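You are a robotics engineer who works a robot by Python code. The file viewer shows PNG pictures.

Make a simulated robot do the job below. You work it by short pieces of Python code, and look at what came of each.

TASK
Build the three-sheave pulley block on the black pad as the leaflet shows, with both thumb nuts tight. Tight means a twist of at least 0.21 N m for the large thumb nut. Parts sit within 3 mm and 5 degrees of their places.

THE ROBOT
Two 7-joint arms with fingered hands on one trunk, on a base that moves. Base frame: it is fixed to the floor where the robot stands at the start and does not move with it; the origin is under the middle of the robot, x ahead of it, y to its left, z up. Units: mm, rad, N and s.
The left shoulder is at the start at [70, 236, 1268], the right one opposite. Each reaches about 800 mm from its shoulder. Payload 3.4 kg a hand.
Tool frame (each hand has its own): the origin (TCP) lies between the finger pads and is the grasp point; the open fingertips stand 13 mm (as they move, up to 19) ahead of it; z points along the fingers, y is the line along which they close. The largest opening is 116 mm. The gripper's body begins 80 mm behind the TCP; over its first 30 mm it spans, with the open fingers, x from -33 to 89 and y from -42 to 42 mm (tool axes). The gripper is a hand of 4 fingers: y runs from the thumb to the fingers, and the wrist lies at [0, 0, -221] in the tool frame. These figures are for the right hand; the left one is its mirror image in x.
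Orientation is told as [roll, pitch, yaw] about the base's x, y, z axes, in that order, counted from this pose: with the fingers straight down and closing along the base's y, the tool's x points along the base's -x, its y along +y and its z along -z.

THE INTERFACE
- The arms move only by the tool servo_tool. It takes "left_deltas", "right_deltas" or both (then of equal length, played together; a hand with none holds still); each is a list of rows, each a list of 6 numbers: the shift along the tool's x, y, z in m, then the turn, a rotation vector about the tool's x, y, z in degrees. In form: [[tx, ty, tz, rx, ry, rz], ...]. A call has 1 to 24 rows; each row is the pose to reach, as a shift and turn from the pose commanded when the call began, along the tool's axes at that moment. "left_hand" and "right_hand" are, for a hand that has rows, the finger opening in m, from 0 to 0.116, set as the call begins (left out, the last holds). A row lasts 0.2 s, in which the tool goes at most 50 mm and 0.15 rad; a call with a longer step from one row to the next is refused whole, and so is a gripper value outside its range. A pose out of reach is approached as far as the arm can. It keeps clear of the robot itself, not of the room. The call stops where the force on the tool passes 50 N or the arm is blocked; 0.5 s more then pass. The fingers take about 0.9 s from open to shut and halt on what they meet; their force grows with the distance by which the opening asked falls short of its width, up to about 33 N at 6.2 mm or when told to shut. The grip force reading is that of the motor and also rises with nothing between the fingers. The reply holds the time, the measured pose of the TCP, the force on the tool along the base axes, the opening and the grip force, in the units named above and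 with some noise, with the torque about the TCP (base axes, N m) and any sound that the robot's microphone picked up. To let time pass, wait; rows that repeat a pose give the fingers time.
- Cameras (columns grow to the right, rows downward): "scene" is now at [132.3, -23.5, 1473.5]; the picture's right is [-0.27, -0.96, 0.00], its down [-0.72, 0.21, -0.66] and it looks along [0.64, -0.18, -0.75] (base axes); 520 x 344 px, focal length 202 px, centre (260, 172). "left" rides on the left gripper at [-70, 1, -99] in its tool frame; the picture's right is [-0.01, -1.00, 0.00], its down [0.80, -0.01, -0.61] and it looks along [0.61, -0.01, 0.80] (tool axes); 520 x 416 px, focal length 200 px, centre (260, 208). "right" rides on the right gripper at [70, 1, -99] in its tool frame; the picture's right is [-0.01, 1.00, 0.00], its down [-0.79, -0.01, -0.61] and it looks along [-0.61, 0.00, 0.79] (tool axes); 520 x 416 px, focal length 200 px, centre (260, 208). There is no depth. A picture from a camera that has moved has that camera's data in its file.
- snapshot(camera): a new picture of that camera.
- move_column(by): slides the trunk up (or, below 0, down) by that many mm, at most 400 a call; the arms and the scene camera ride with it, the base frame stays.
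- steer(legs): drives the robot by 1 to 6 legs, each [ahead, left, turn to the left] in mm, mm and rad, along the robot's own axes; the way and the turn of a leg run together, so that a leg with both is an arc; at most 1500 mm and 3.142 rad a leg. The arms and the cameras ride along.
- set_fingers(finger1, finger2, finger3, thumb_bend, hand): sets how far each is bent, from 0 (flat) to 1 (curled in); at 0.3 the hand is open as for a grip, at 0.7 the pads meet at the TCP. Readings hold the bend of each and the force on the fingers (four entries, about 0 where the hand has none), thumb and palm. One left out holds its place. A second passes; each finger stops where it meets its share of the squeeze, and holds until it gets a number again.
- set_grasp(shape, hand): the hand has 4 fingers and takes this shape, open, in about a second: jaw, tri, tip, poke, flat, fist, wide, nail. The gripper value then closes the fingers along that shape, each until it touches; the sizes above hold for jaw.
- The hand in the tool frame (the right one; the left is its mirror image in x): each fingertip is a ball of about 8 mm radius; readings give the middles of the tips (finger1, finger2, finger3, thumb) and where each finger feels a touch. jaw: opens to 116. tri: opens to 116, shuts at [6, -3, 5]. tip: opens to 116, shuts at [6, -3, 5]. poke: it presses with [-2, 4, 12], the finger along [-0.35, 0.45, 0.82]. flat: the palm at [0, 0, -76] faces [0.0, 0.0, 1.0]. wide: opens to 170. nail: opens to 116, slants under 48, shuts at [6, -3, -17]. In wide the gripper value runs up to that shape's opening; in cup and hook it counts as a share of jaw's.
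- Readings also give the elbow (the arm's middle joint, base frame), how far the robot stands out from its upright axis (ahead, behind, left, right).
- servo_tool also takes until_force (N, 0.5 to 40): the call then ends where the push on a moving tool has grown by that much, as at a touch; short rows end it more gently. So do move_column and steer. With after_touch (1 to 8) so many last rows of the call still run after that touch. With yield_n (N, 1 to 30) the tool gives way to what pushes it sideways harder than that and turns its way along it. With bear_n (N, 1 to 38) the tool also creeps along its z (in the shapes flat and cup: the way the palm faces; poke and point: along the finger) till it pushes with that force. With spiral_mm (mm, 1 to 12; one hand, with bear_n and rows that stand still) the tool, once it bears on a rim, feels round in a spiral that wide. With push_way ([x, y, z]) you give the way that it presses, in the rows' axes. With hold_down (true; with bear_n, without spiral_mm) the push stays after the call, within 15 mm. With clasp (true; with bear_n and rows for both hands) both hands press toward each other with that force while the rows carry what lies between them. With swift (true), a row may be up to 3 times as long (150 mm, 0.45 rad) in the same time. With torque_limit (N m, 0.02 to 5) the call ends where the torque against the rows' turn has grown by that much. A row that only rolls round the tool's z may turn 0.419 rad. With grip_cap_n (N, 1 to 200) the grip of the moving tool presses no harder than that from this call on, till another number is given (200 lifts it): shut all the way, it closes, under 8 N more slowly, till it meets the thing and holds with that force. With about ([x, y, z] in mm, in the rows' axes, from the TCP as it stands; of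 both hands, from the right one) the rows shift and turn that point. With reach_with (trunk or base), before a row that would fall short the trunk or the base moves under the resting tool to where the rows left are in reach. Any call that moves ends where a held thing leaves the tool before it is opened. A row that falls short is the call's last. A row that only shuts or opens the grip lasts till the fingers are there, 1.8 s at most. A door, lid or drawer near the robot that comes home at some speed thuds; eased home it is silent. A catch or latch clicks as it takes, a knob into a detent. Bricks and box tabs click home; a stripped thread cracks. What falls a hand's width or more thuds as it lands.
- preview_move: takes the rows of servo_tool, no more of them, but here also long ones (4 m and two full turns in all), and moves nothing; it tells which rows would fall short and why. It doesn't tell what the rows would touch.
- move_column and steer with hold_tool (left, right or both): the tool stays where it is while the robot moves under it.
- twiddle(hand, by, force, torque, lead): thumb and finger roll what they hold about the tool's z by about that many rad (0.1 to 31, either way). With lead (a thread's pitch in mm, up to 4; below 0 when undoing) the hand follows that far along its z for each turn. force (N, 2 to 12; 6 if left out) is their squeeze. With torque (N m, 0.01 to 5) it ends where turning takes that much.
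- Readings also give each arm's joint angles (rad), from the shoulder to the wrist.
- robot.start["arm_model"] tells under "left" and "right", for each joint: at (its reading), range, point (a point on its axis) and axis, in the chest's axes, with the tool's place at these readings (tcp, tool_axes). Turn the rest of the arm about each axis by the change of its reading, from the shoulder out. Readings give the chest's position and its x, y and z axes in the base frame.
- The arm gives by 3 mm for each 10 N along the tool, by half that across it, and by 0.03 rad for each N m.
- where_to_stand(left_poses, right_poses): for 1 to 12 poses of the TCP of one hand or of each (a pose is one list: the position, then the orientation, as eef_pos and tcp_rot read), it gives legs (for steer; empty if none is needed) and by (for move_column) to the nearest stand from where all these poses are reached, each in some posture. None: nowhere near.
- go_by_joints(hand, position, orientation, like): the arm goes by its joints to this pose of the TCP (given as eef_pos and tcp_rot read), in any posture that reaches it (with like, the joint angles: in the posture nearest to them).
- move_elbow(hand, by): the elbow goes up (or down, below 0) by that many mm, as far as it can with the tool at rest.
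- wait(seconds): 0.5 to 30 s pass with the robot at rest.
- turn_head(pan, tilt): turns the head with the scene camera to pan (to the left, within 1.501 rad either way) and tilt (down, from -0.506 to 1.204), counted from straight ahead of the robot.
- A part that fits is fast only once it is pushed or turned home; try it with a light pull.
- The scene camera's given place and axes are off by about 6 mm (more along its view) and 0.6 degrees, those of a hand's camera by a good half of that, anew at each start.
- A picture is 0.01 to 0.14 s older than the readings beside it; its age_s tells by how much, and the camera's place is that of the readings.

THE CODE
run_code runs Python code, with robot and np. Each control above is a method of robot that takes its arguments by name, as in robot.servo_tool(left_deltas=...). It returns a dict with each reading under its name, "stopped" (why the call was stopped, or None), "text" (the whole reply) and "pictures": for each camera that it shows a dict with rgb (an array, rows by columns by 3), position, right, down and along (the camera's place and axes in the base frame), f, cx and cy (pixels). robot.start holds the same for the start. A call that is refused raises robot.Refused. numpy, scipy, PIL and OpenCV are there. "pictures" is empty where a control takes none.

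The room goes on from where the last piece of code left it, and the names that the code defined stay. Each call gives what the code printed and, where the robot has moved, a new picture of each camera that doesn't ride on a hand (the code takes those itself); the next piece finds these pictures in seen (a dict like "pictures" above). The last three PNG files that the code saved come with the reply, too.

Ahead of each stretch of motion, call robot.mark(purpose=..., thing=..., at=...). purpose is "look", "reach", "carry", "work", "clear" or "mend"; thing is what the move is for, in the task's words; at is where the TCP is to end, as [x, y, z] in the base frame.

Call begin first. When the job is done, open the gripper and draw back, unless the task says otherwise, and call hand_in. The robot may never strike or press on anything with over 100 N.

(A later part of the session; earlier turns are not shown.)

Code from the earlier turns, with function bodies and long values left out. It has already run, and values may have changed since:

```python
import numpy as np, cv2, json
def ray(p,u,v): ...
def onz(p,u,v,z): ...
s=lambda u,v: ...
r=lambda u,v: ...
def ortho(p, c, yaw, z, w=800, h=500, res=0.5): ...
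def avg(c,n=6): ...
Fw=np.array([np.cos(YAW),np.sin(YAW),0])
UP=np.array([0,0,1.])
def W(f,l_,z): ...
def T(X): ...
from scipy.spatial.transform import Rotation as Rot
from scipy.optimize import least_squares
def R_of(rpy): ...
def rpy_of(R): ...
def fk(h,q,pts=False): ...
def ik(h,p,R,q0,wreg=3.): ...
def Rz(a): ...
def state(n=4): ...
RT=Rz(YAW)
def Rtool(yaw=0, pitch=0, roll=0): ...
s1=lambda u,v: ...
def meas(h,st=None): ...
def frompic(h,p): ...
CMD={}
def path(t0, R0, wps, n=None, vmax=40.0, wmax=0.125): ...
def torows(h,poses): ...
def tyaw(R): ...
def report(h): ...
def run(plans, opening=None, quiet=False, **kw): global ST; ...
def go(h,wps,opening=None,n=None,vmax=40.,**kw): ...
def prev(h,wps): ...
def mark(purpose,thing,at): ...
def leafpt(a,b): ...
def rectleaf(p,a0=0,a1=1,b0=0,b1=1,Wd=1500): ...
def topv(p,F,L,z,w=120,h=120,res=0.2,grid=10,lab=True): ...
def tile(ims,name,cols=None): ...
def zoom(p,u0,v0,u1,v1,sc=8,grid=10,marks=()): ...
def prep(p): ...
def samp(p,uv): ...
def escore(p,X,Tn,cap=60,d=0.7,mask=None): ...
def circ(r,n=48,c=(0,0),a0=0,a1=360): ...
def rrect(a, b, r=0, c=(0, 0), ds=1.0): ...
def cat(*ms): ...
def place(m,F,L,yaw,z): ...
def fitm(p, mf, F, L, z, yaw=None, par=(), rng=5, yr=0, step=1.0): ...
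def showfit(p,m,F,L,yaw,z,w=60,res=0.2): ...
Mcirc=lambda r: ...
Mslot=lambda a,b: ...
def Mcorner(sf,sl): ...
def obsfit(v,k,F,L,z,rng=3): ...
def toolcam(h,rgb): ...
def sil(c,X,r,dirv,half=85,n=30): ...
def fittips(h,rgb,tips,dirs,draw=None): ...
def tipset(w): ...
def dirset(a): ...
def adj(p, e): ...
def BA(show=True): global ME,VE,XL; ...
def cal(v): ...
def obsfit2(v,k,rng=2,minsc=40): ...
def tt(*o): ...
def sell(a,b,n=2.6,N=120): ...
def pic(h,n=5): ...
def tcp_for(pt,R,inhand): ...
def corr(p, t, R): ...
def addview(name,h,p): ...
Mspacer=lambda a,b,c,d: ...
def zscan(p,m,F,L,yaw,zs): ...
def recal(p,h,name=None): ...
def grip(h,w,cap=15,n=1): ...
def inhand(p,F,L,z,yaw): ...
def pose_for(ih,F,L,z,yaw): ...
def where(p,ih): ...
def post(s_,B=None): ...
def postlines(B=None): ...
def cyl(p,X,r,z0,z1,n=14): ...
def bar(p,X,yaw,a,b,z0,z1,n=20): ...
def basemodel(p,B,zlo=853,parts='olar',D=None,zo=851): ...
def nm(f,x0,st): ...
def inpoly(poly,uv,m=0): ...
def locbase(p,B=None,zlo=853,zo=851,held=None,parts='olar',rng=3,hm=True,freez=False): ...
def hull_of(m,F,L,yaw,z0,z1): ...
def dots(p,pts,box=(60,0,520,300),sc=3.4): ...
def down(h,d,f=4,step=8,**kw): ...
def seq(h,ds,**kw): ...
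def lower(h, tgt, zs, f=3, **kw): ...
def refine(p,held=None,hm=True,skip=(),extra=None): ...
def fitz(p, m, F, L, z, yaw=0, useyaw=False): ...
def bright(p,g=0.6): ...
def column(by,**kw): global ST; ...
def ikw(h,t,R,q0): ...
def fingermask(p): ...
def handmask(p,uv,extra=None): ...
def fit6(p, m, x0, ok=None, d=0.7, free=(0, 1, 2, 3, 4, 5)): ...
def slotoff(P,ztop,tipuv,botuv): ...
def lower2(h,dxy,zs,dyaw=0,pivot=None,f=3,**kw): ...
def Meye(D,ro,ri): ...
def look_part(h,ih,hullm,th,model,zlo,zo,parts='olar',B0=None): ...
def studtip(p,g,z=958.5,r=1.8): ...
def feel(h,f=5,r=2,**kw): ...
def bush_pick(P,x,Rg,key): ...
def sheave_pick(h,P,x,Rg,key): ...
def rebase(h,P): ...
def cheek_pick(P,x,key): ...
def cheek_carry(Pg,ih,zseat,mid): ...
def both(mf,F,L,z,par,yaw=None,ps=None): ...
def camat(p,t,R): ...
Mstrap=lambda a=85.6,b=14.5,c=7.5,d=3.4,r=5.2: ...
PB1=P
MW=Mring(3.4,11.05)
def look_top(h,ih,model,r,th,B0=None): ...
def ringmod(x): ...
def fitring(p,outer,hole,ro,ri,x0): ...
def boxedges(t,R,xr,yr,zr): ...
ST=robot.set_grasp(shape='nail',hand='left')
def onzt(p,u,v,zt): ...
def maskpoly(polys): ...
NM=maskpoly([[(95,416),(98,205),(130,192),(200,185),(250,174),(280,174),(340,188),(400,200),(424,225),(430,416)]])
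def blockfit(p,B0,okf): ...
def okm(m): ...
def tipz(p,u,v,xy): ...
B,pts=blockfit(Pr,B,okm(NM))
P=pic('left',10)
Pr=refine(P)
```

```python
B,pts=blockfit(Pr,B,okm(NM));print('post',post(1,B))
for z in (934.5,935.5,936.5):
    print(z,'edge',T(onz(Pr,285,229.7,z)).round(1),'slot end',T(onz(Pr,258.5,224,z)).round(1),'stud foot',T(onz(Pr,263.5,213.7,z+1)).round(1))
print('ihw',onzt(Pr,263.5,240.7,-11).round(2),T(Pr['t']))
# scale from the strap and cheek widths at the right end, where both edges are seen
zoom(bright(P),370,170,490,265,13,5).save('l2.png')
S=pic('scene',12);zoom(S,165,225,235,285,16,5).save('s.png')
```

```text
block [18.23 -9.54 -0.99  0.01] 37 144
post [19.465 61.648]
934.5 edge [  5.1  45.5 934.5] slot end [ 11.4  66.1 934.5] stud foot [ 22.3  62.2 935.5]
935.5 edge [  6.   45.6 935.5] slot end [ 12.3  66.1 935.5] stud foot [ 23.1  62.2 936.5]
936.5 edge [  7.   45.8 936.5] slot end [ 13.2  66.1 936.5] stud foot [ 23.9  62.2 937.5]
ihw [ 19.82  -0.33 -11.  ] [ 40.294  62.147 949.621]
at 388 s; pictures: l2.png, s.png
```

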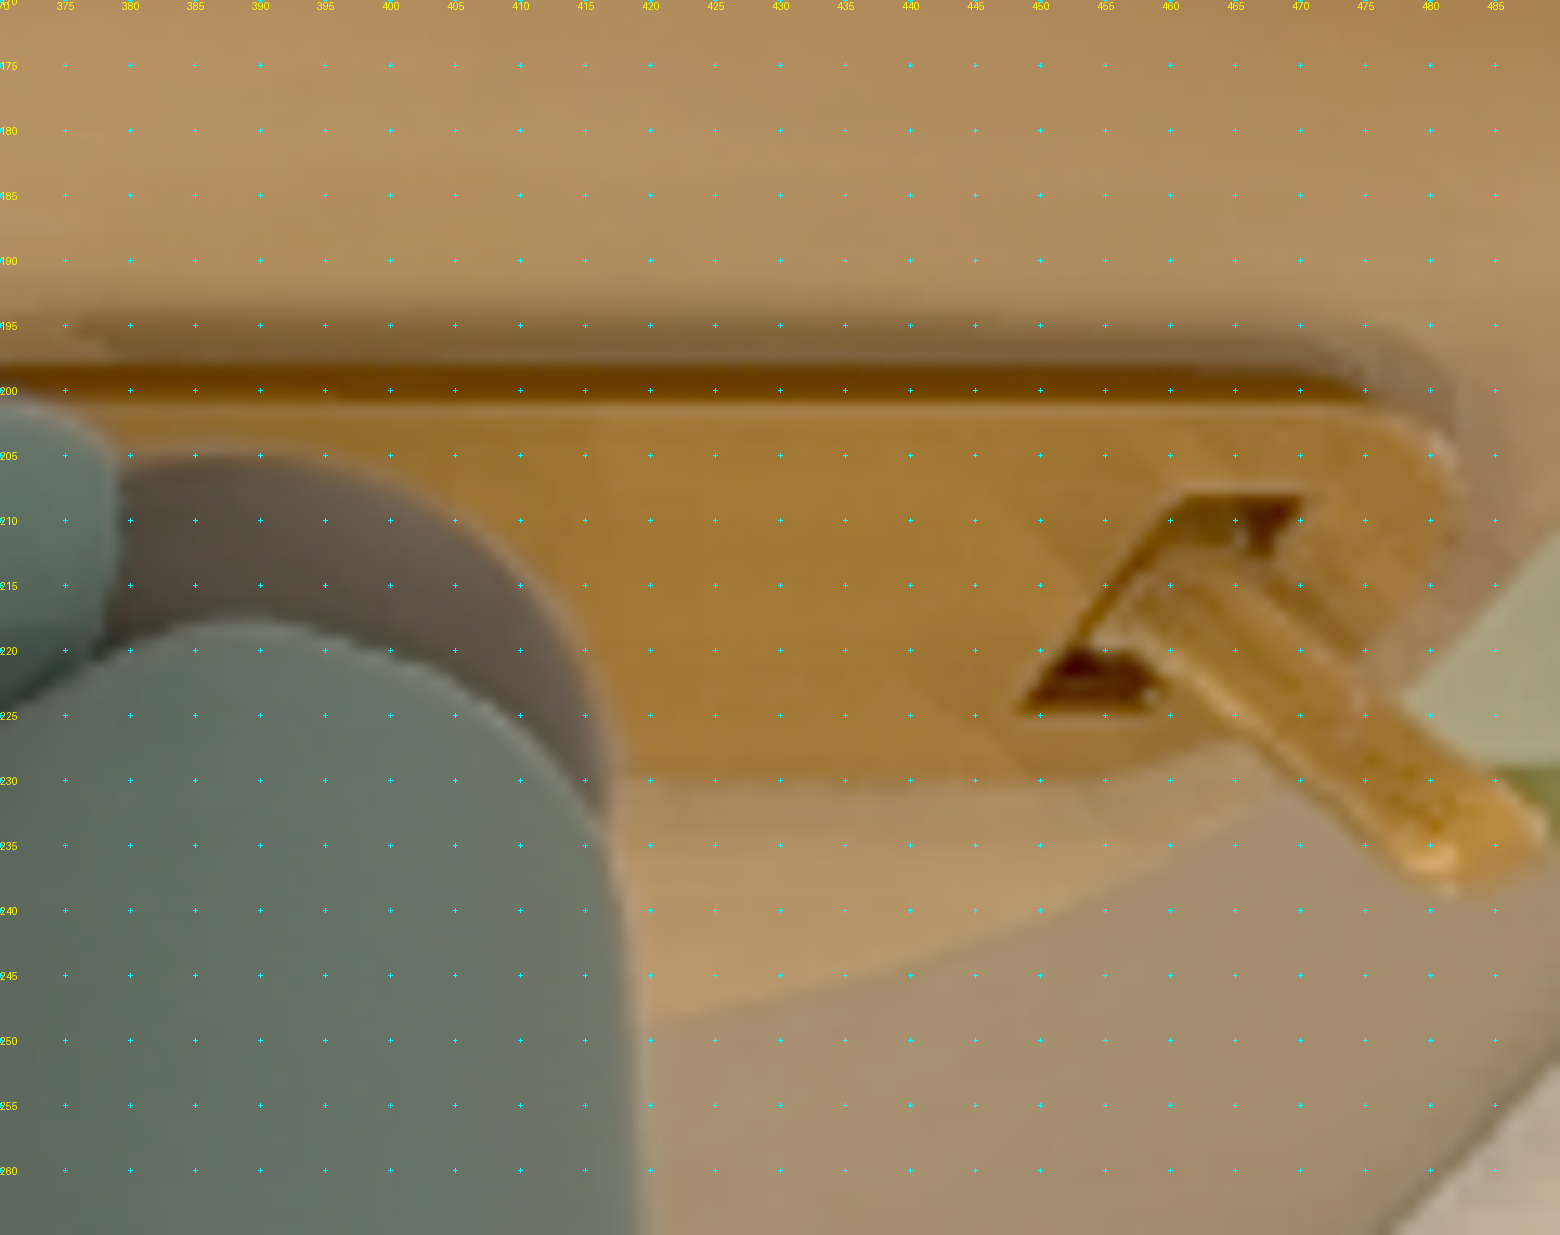

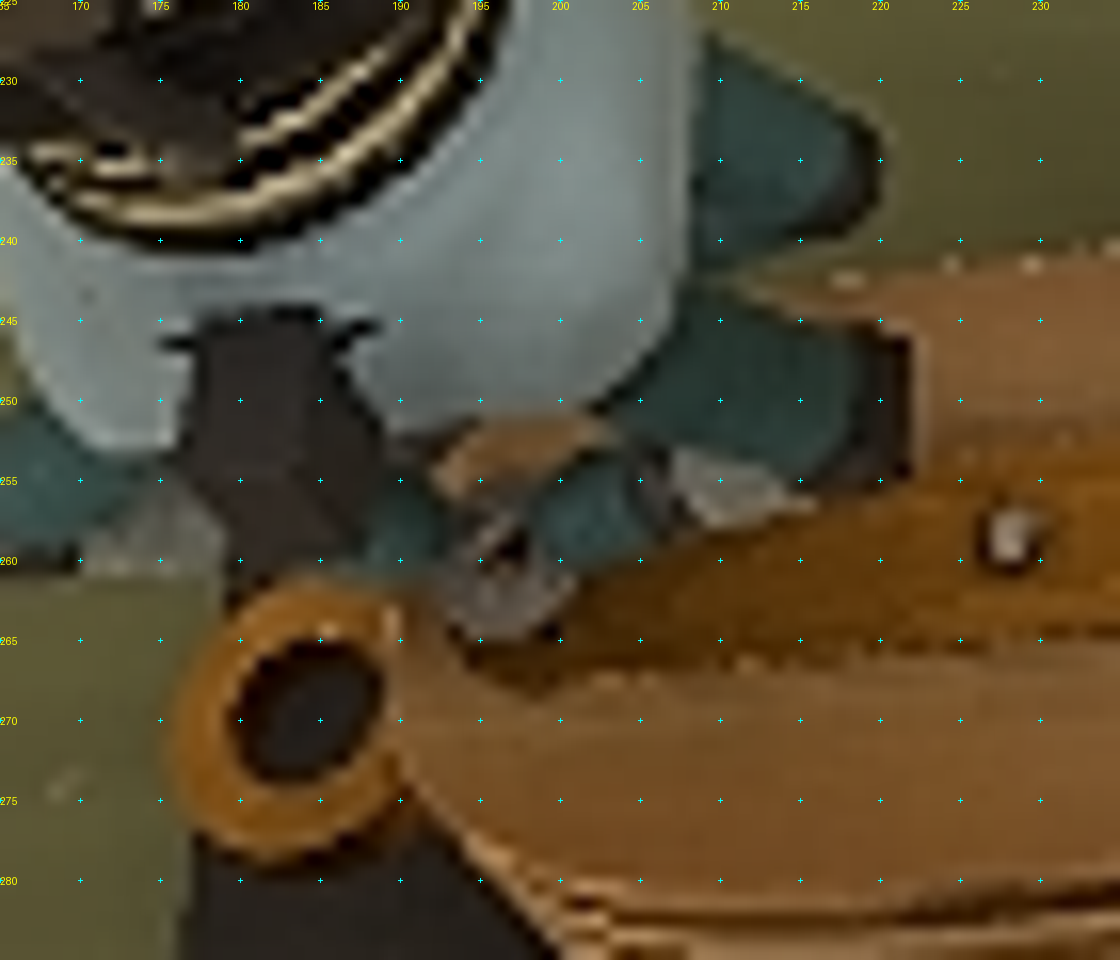

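```python
rebase('left',Pr);t0,R0=CMD['left'];piv=t0+R0@np.array([19.8,-0.3,-9.3])
def about(t,R,piv,axis,deg,shift=0):
    Q=Rot.from_rotvec(np.radians(deg)*np.asarray(axis)).as_matrix();return piv+Q@(t-piv)+shift,Q@R
ax=R0[:,1]
print(tyaw(about(t0,R0,piv,ax,15)[1]),T(about(t0,R0,piv,ax,15)[0]-221*about(t0,R0,piv,ax,15)[1][:,2]))
ps=[about(t0,R0,piv,ax,a,0.3*Fw*a/15) for a in(1.5,4,7,10,13,15)]
assert T(ps[-1][0]-221*ps[-1][1][:,2])[0]>80
run({'left':ps},until_force=2.5)
print(ST['left_fingertips'],ST['left_finger forces'],ST.get('left_touch'))
P=pic('left',10);Pr=refine(P)
print('washer',T(Pr['t']+Pr['R']@onzt(Pr,263.6,240.6,-11)).round(2))
zoom(bright(P),230,195,300,280,12,5).save('l.png')
S=pic('scene',12);zoom(S,165,225,235,285,16,5).save('s.png')
```

```text
[ 0.136 14.85  -1.494] [  93.834   60.237 1158.423]
left T [ 35.9  61.9 944.5] rpy [ 0.1 15.  -1.7] meas-cmd [-1.7 -0.4 -0.3] F [ 0.1  0.3 -0.4] w 1.0 grip 4.9 q [ 1.44  0.55 -1.68  1.92 -1.5   1.54 -0.38] stop: None t 389.7
["left joints allow a turn about the tool's z of: [2.618, -3.316]"]
[[-18.5, 7.8, -17.9], [19.6, 11.4, -19.4], [19.0, -11.6, -18.6], [-17.3, -4.8, -17.7]] [0.1, 0.6, 0.0, 0.0, 0.0, 0.0] [None, [20.9, 7.0, -11.4], None, None]
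refine [-0.53 -0.4   0.91] 35 196 tool [ 36.6  62.3 944.9] tool-cmd [-0.9  0.1  0.1]
washer [ 20.41  62.43 960.66]
at 390 s; pictures: scene, l.png, s.png
```

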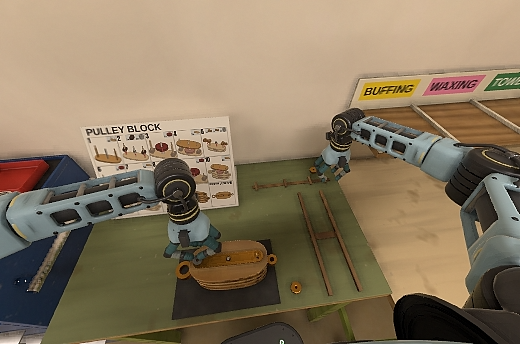

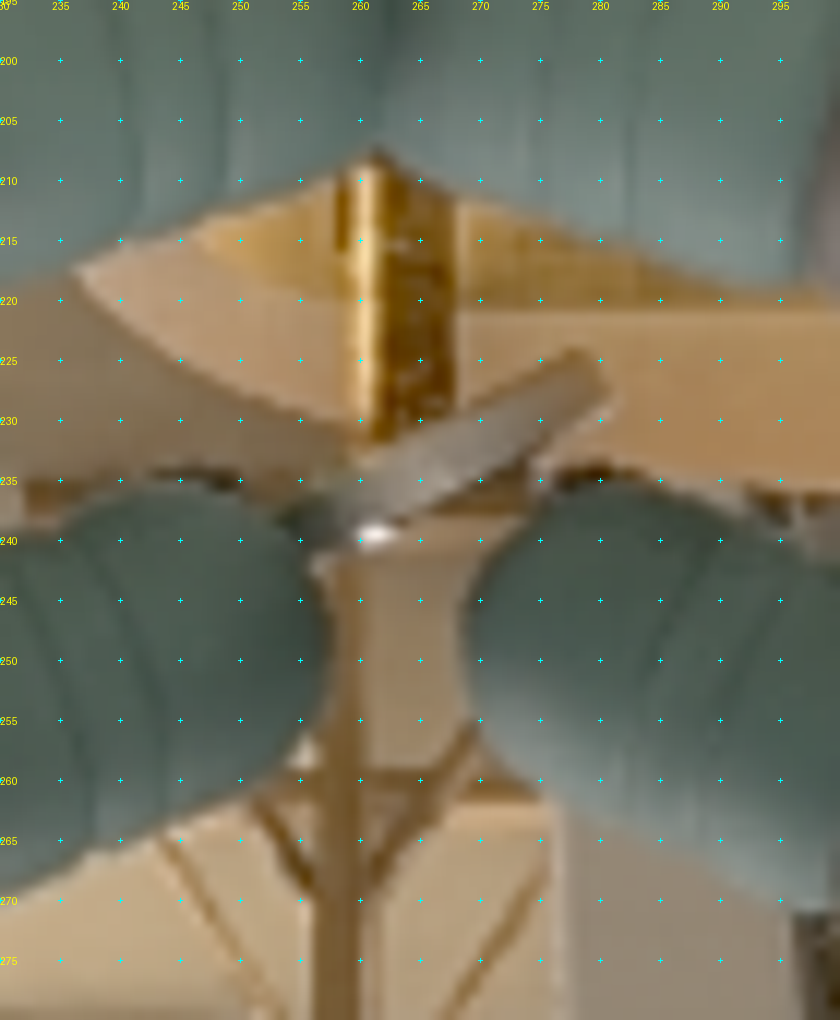

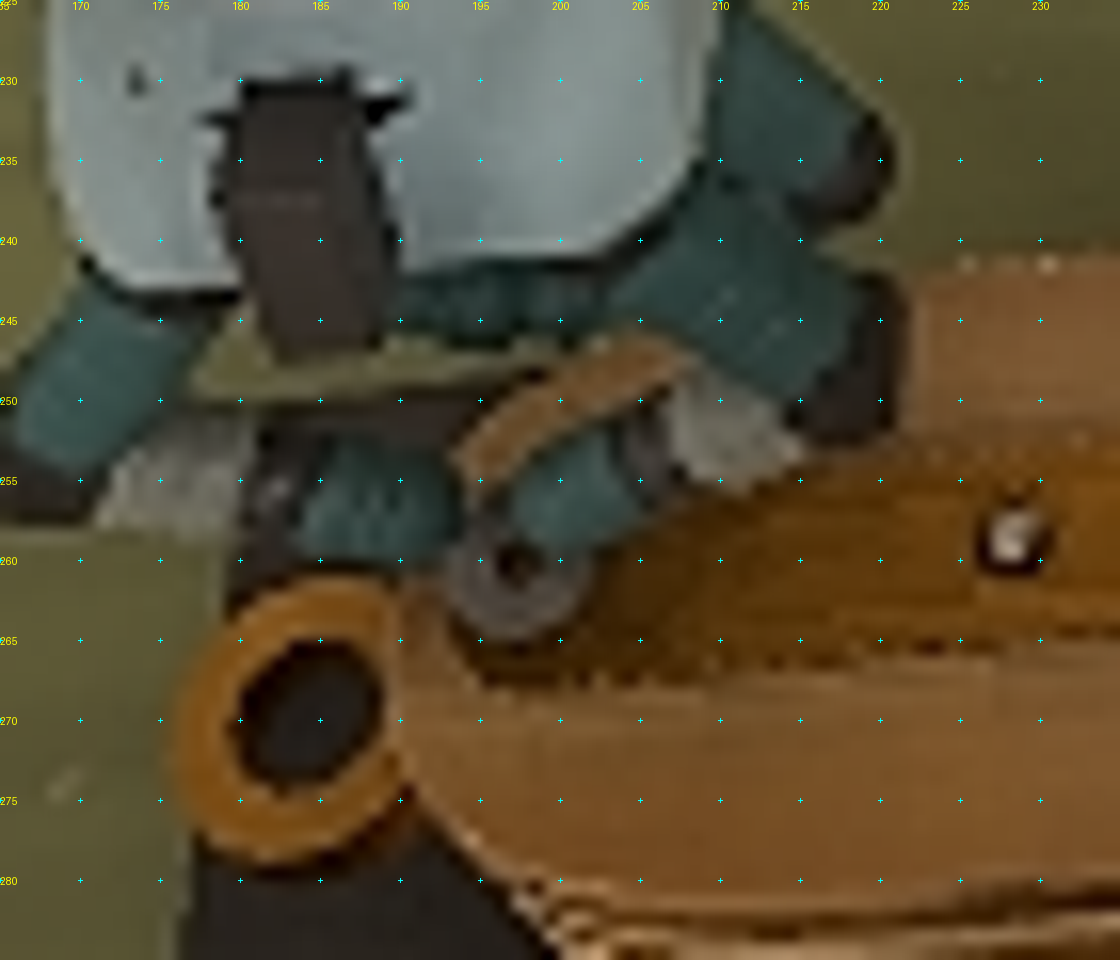

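```python
P=pic('left',10)
zoom(bright(P),230,195,300,280,12,5).save('l.png');zoom(P,0,0,520,416,3,0).save('l2.png')
S=pic('scene',12);zoom(S,165,225,235,285,16,5).save('s.png')
```

```text
at 390 s; pictures: l.png, l2.png, s.png
```

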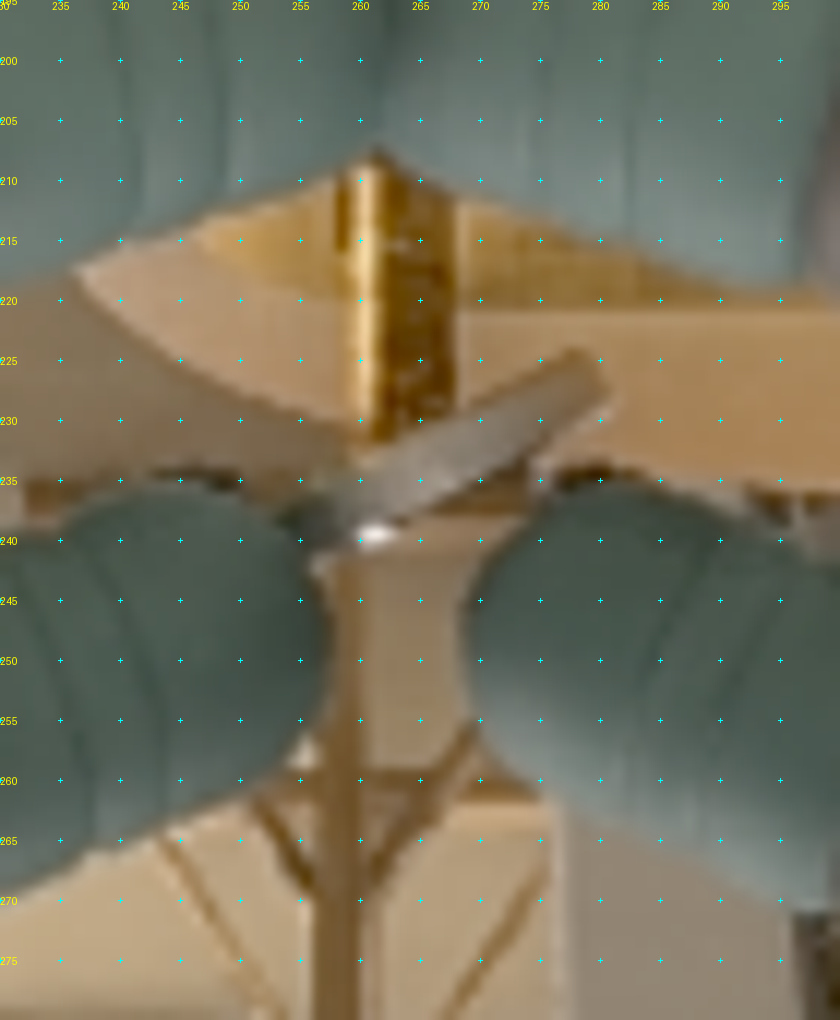

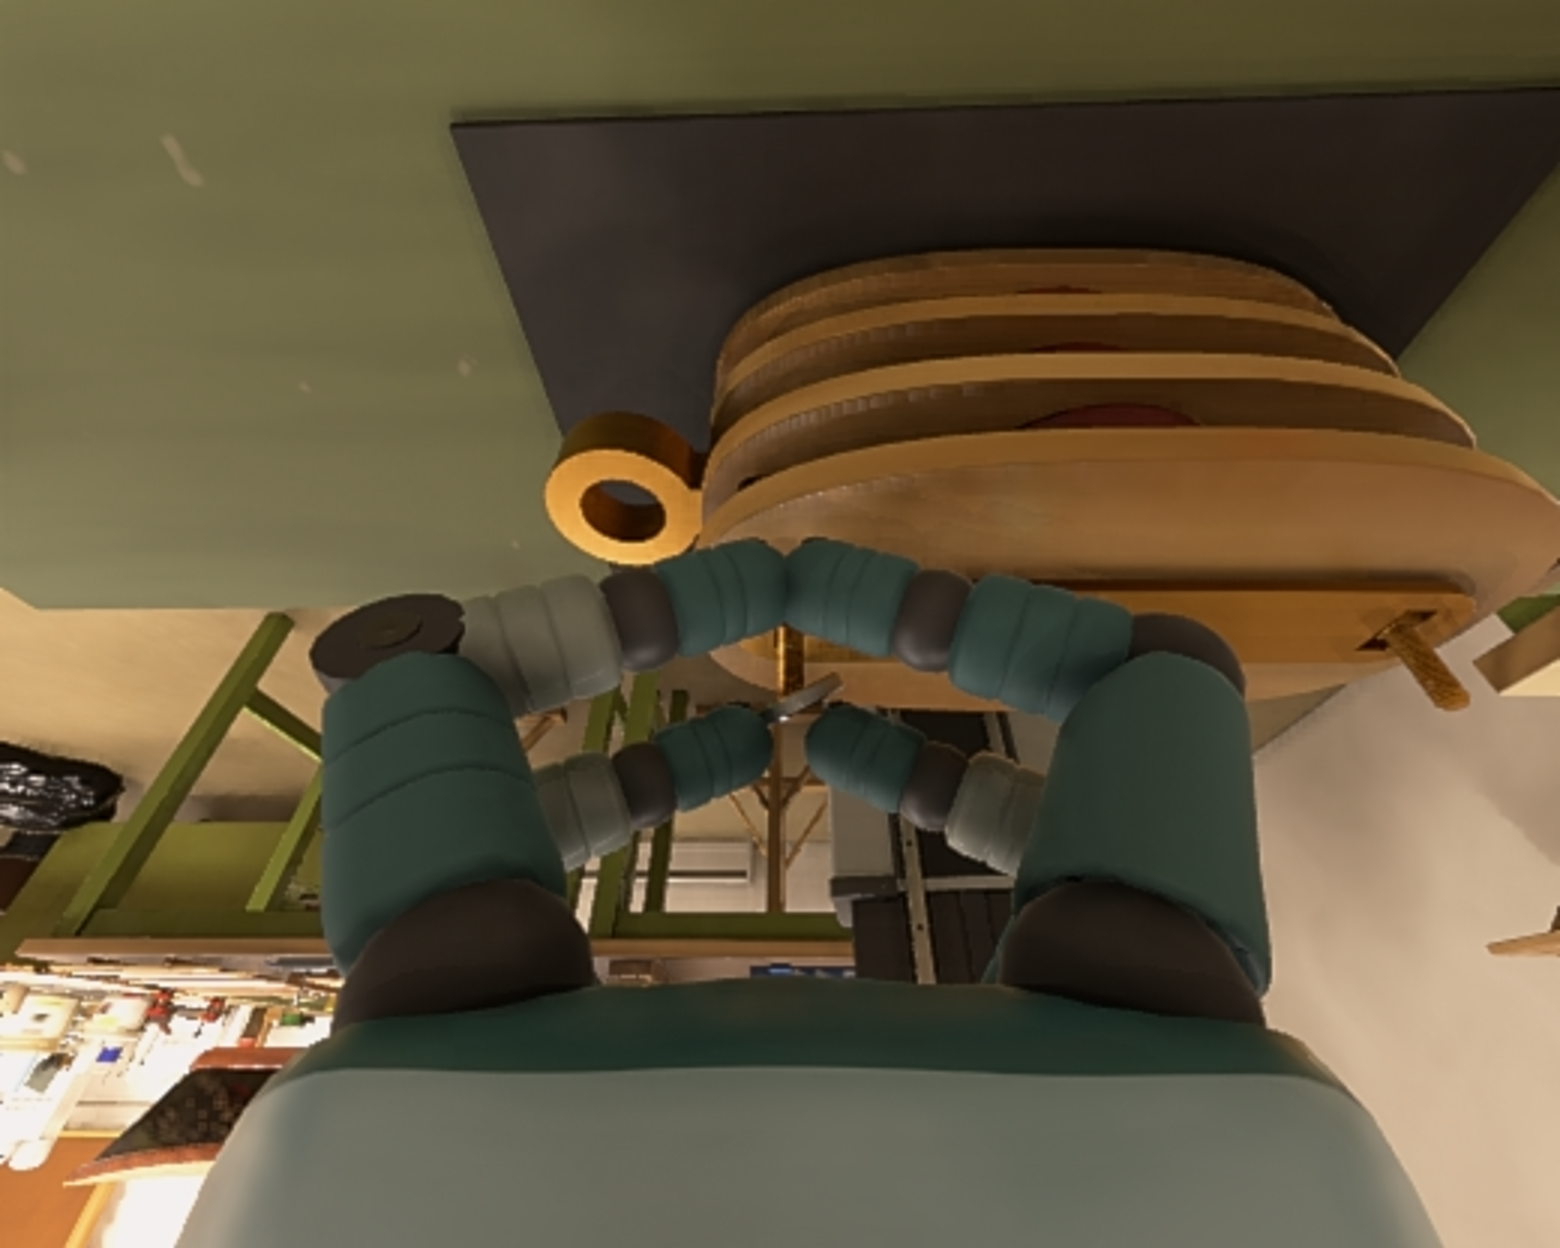

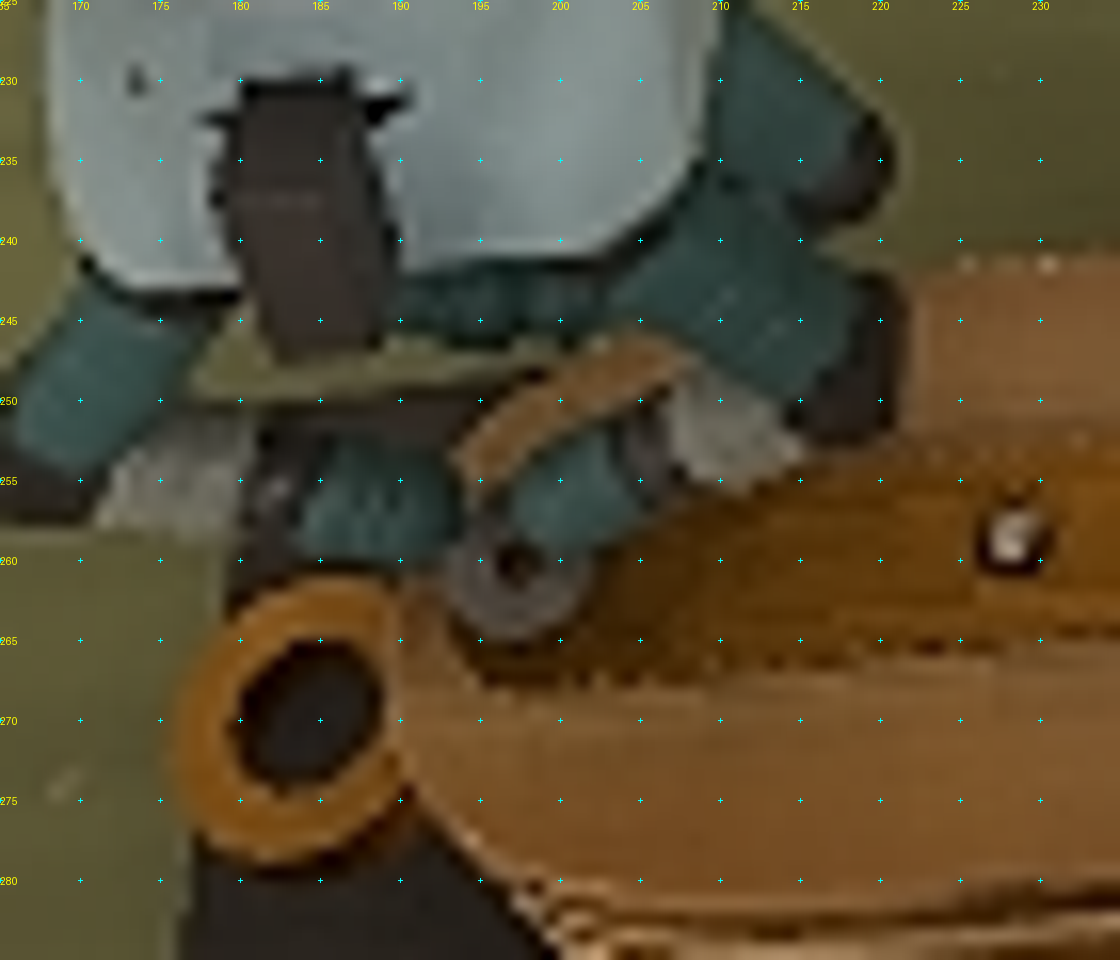

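```python
seq('left',[(1,0.1,-0.6),(2.2,0.2,-1.4),(3.4,0.3,-2.3),(4.5,0.3,-3.2)],until_force=2.5)
print(ST['left_fingertips'],ST['left_finger forces'],ST.get('left_touch'))
P=pic('left',10);Pr=refine(P)
zoom(bright(P),230,195,300,280,12,5).save('l.png')
S=pic('scene',12);zoom(S,165,225,235,285,16,5).save('s.png')
```

```text
left T [ 40.2  62.1 942.7] rpy [ 0.1 15.1 -1.7] meas-cmd [-1.9 -0.4  1.1] F [-0.1  2.1  0.6] w 0.0 grip 5.2 q [ 1.43  0.55 -1.68  1.9  -1.5   1.54 -0.39] stop: None t 391.2
["left joints allow a turn about the tool's z of: [2.618, -3.316]"]
[[-19.4, 6.6, -17.0], [19.7, 10.3, -19.3], [19.1, -10.7, -19.4], [-19.4, -6.0, -17.1]] [0.0, 1.7, 0.1, 0.1, 0.0, 0.0] [None, [22.7, 5.0, -11.6], None, None]
refine [-0.41  0.54  0.42] 37 192 tool [ 41.4  62.3 942.1] tool-cmd [-0.7 -0.3  0.5]
at 391 s; pictures: scene, l.png, s.png
```

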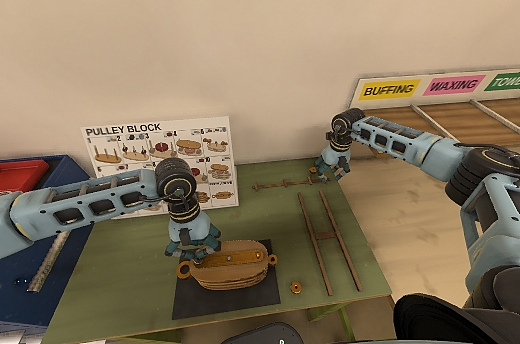

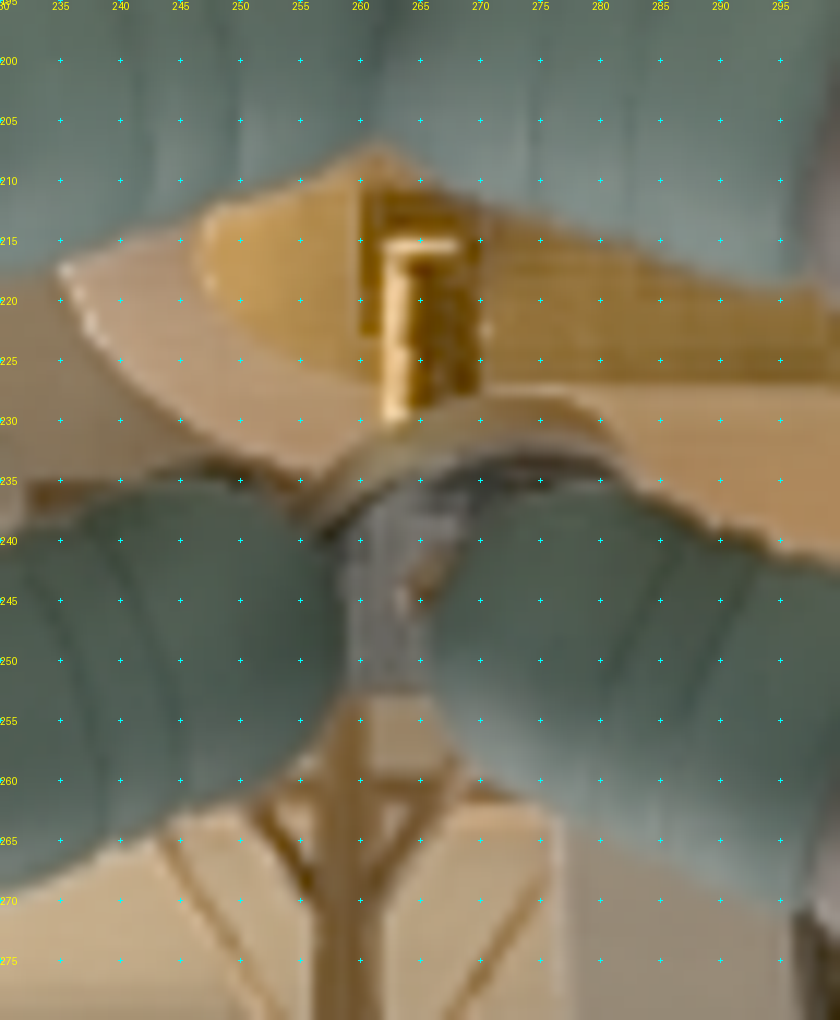

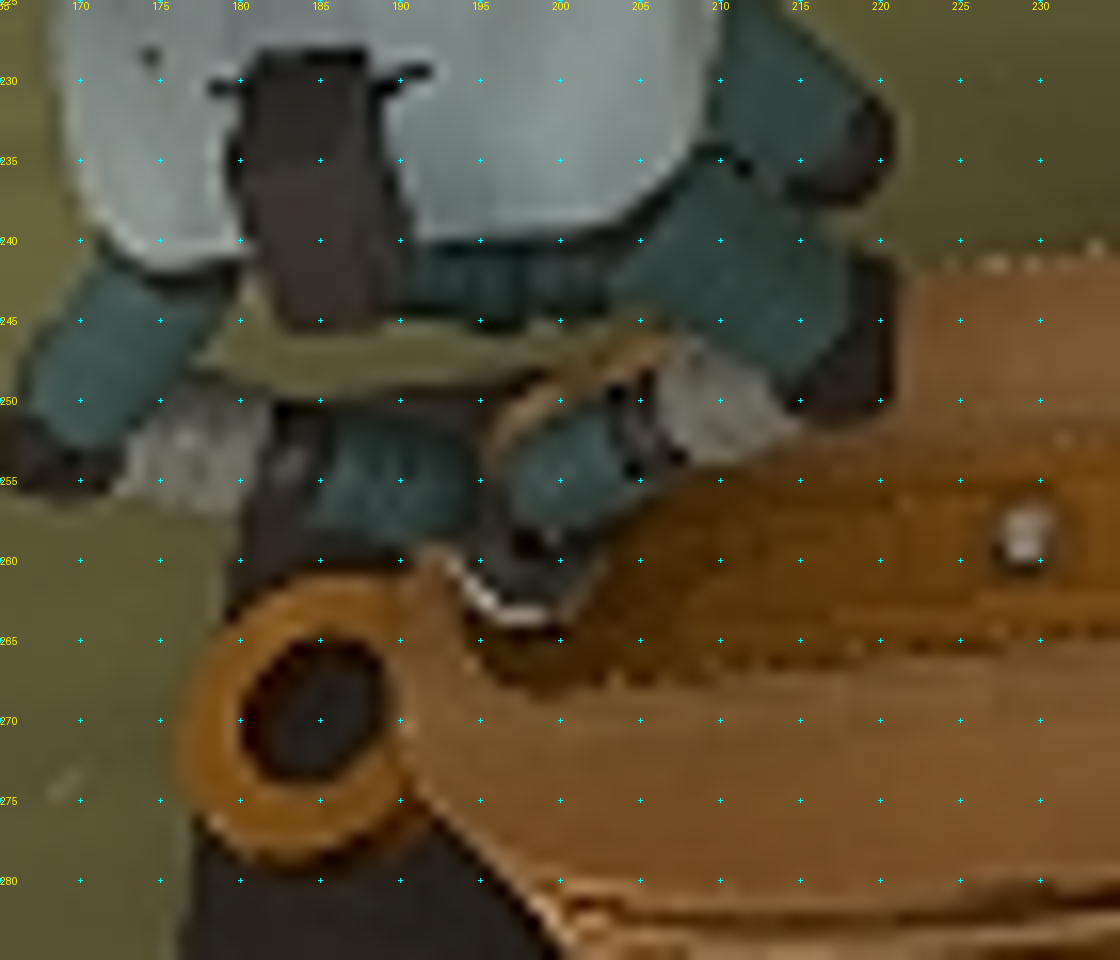

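```python
B,pts=blockfit(Pr,B,okm(NM));print('post',post(1,B))
print(T(onz(Pr,285,227,935.5)).round(1),T(onz(Pr,261,223,935.5)).round(1),T(onz(Pr,266,215.5,936.5)).round(1))
outer=[(257,240),(260.5,236.5),(266,233.7),(272,232.5),(278,233),(281.5,235.5),(259.5,252.8),(265,252.8)]
hole=[(263.3,244),(264.5,241.5),(267,239.5),(264.5,246.5)]
for x0 in ([20,61,958,15,0],[20,61,958,-15,0]):
    print(fitring(Pr,outer,hole,11.05,3.4,x0))
def fr2(F):
    def f(y):
        c,R=ringmod([F,*y]);n=R[:,2];o=[]
        for pts_,r in((outer,11.05),(hole,3.4)):
            for u,v in pts_:
                a,d=ray(Pr,u,v);X=a+d*((c-a)@n)/(d@n);o.append(np.linalg.norm(X-c)-r)
        return o
    r=least_squares(f,[61,958,15,0]);return r.x.round(1),np.abs(r.fun).max().round(2)
print(fr2(20.4))
zoom(bright(Pr),245,215,290,265,20,5,marks=[place(circ(2.7,24),20.4,60.9,0,956.8)[0]]).save('l.png')
```

```text
block [ 17.95 -10.49  -1.25   0.54] 41 138
post [19.501 60.693]
[  5.6  45.8 935.5] [ 11.5  64.4 935.5] [ 22.7  60.6 936.5]
(array([  9.32,  59.65, 951.24,  21.7 ,   9.4 ]), np.float64(0.84))
(array([  9.32,  59.65, 951.24,  21.7 ,   9.4 ]), np.float64(0.84))
(array([ 59.9, 957.2,  21.3,   4.9]), np.float64(1.01))
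at 391 s; pictures: l.png
```

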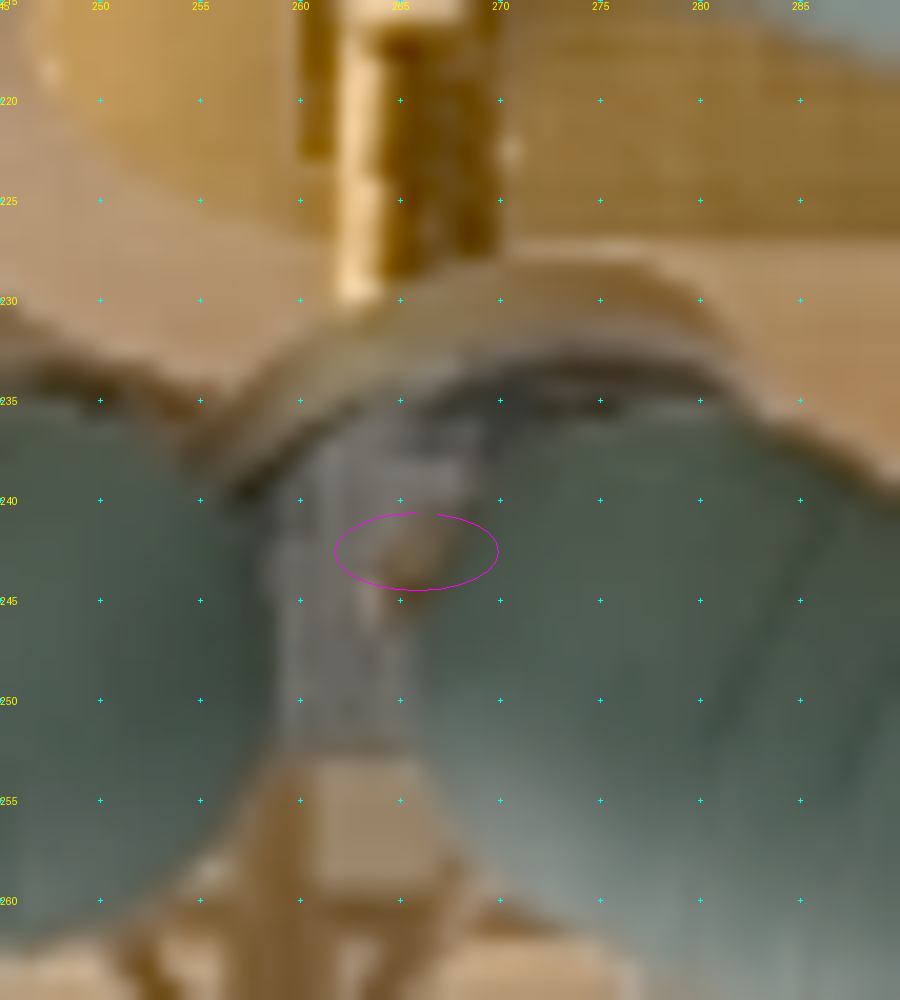

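```python
t0,R0=CMD['left']
run({'left':[(t0+RT@np.array([0,0.6,-1.5]),R0)]*2},{'left':30})
print(ST['left_fingertips'],ST['left_finger forces'],ST.get('left_touch'))
P=pic('left',10);Pr=refine(P)
zoom(bright(P),220,180,310,270,11,5).save('l.png')
S=pic('scene',12);zoom(S,165,225,235,285,16,5).save('s.png')
```

```text
left T [ 40.8  63.  940.1] rpy [ 0.1 15.  -1.7] meas-cmd [-1.2 -0.1 -0. ] F [ 0.4 -0.1 -0.6] w 29.2 grip 0.1 q [ 1.43  0.55 -1.68  1.9  -1.5   1.53 -0.39] stop: None t 392.4
["left joints allow a turn about the tool's z of: [2.618, -3.316]"]
[[-18.7, 22.4, -17.7], [18.4, 22.6, -17.2], [19.5, -22.5, -17.4], [-18.8, -22.4, -17.5]] [0.1, 0.0, 0.0, 0.0, 0.0, 0.0] None
refine [ 1.46 -0.88 -0.51] 34 208 tool [ 41.7  62.7 940.7] tool-cmd [-0.3 -0.4  0.6]
at 392 s; pictures: scene, l.png, s.png
```

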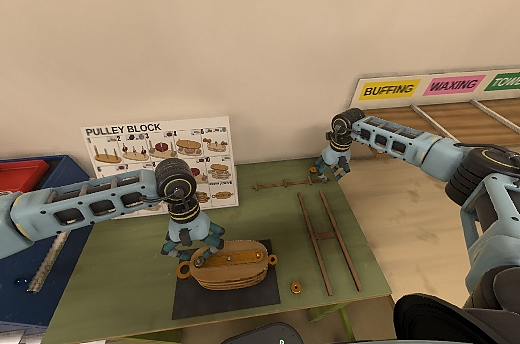

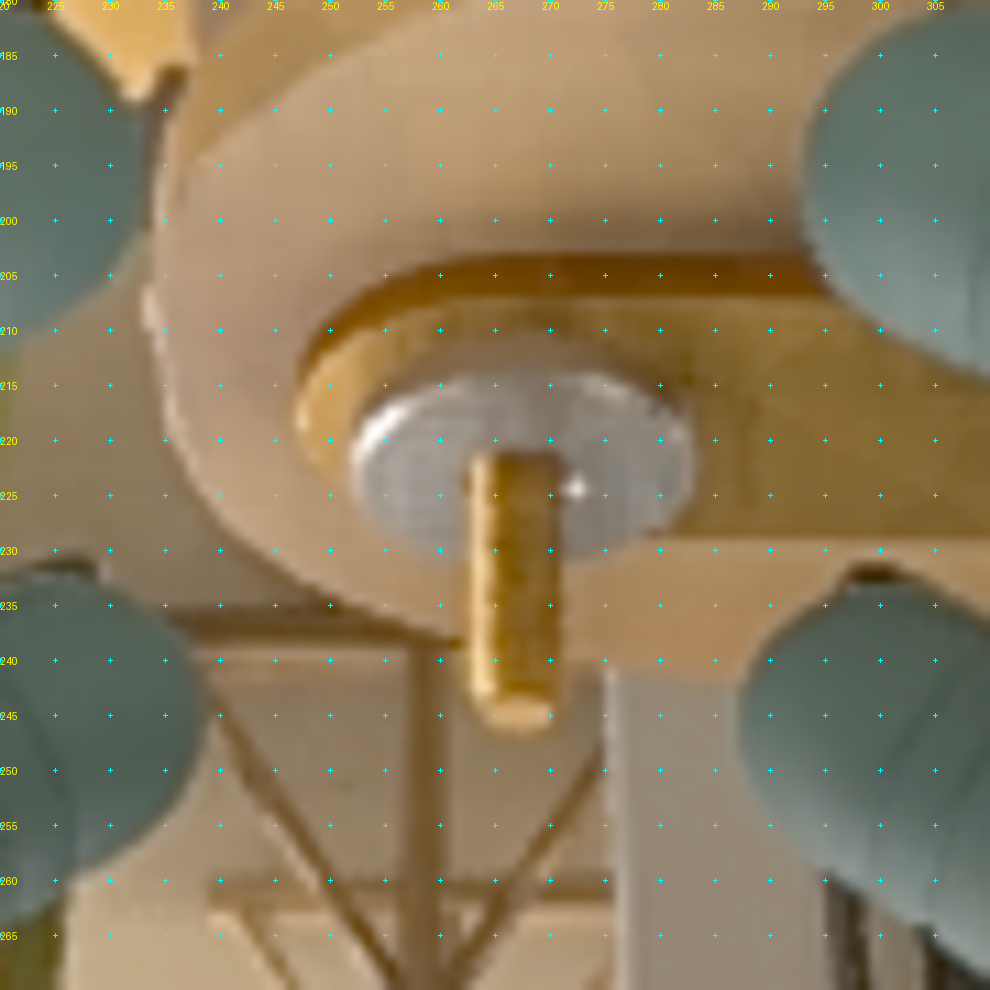

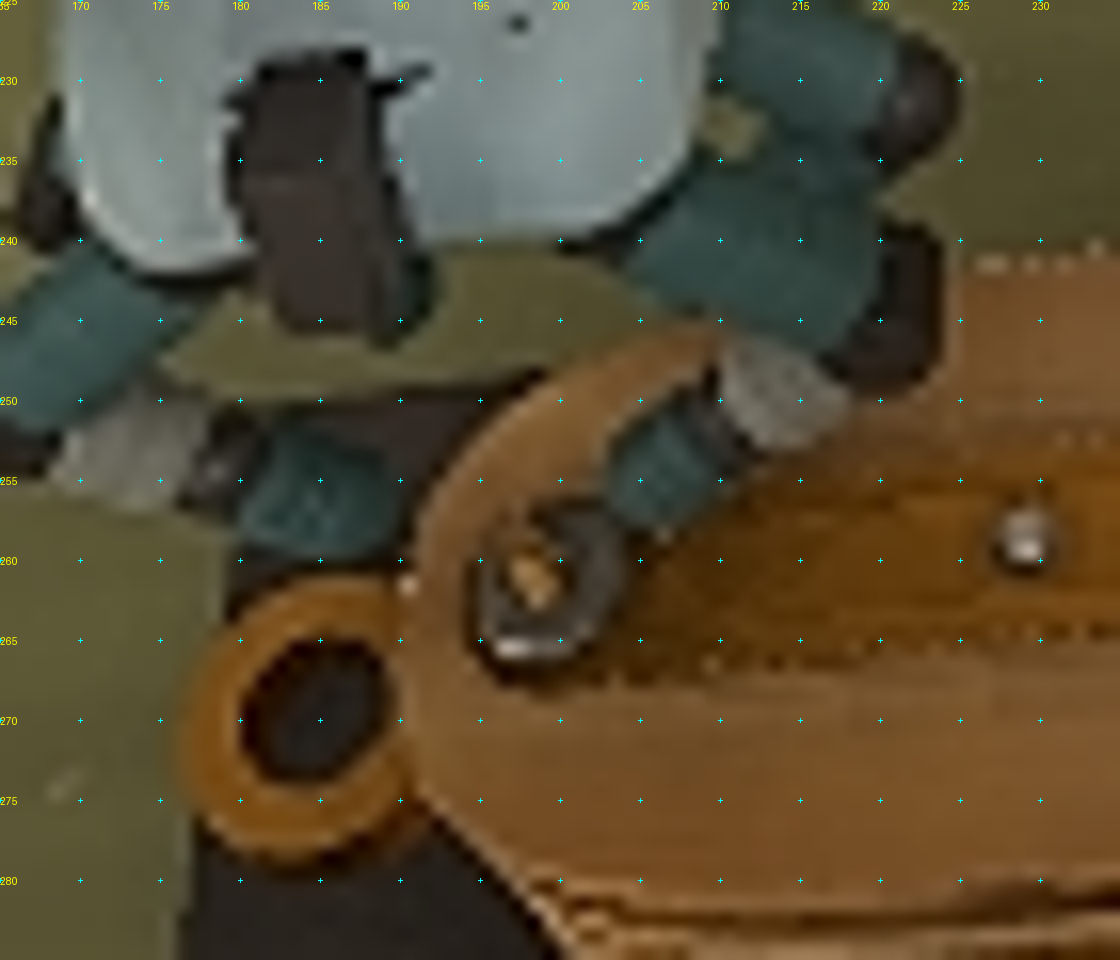

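```python
xw,sc=fitm(Pr,lambda:MW,20.3,60.7,939.5,None,(),rng=2);print('seated washer',xw,sc)
print('left tip',tipz(Pr,267,245,xw[:2]))
B,pts=blockfit(Pr,B,okm(NM));print(post(1,B));PLs=Pr
BASE=np.array([19.0,-10.4,-1.05])
PR=PRa=refine(pic('right',8));xw2,sc=fitm(PRa,lambda:MW,300.4,-368,854.6,None,(),rng=2);print(xw2,sc)
NN={'right':np.array([19.,0,-18.2]),'left':np.array([-18.6,0,-18.2])}
Rg=Rtool(180);hv=tcp_for(W(xw2[0],xw2[1],875),Rg,NN['right'])
mark('reach','washer',hv-14*UP)
ST=robot.set_grasp(shape='nail',hand='right')
rebase('right',PRa);rebase('left',Pr);tl,Rl=CMD['left'];t0,R0=CMD['right']
wl=[(tl+24*UP+2*Fw,Rl),(W(25,130,985),Rtool(-1,-7)),(W(5,235,990),Rtool(0))]
pl_=path(tl,Rl,wl);pr_=[(t0,R0)]*3+path(t0,R0,[(hv,Rg)],n=len(pl_)-3)
r_=robot.preview_move(right_deltas=torows('right',pr_),left_deltas=torows('left',pl_));print(r_['text']);assert 'short' not in r_['text']
run({'right':pr_,'left':pl_},{'right':33})
P=refine(pic('right',10));print(P['tips'])
x,sc=fitm(P,lambda:MW,300.4,-368,854.6,None,(),rng=2);print(x,sc,inhand(P,x[0],x[1],854.6,0)[0])
xz,sc=fitz(P,MW,x[0],x[1],854.6);print(xz,inhand(P,*xz,0)[0])
dots(P,place(MW,x[0],x[1],0,854.6)[0],(100,0,420,280),4.5).save('r.png')
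```

```text
seated washer [20.207 60.051 -0.006] 49.43658435923216
left tip [ 20.2  60.6 956.9]
block [18.59 -9.77 -1.63  1.  ] 39 135
[20.615 61.403]
refine [ 0.17 -1.11  0.4 ] 57 192 tool [ 283.  -369.2  894.8] tool-cmd [ 1.6 -1.2  0. ]
[ 300.294 -367.938    0.006] 68.93460801938097
every row is in reach
left fingertips at the last pose, as now bent (base frame): [[701.0, 152.0, 1008.0], [666.0, 166.0, 1007.0], [649.0, 123.0, 1007.0], [684.0, 109.0, 1007.0]]
right fingertips at the last pose, as now bent (base frame): [[708.0, -591.0, 852.0], [672.0, -578.0, 852.0], [720.0, -457.0, 851.0], [754.0, -470.0, 851.0]]
right T [ 279.9 -367.8  857.3] rpy [  0.2   0.1 180. ] meas-cmd [-1.4  0.1  0.5] F [-0.  -0.4 -0.4] w 32.1 grip 0.1 q [ 1.13  0.96 -1.42  1.25 -1.75  1.29 -1.13] stop: None t 396.2
left T [  3.1 235.  990.3] rpy [ 0.1 -0.2 -0.1] meas-cmd [-1.9 -0.   0.3] F [ 0.  -0.9  0.1] w 30.0 grip 0.0 q [ 1.5   1.36 -1.61  2.39 -1.66  1.51 -0.68] stop: None t 396.2
["left joints allow a turn about the tool's z of: [2.269, -3.665]", "right joints allow a turn about the tool's z of: [4.189, -1.745]"]
refine [ 1.33 -0.27  0.14] 61 177 tool [ 281.1 -368.   857.3] tool-cmd [-0.2 -0.   0.5]
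[[ 19.   24.3 -17.8]
 [-18.9  24.4 -17.5]
 [-19.3 -24.3 -17. ]
 [ 19.5 -23.5 -16.5]]
[ 300.263 -367.884   -0.014] 80.32165320174404 [19.165 -0.062  2.719]
[ 300.385 -367.871  854.859] [19.287 -0.075  2.461]
at 396 s; pictures: scene, r.png
```

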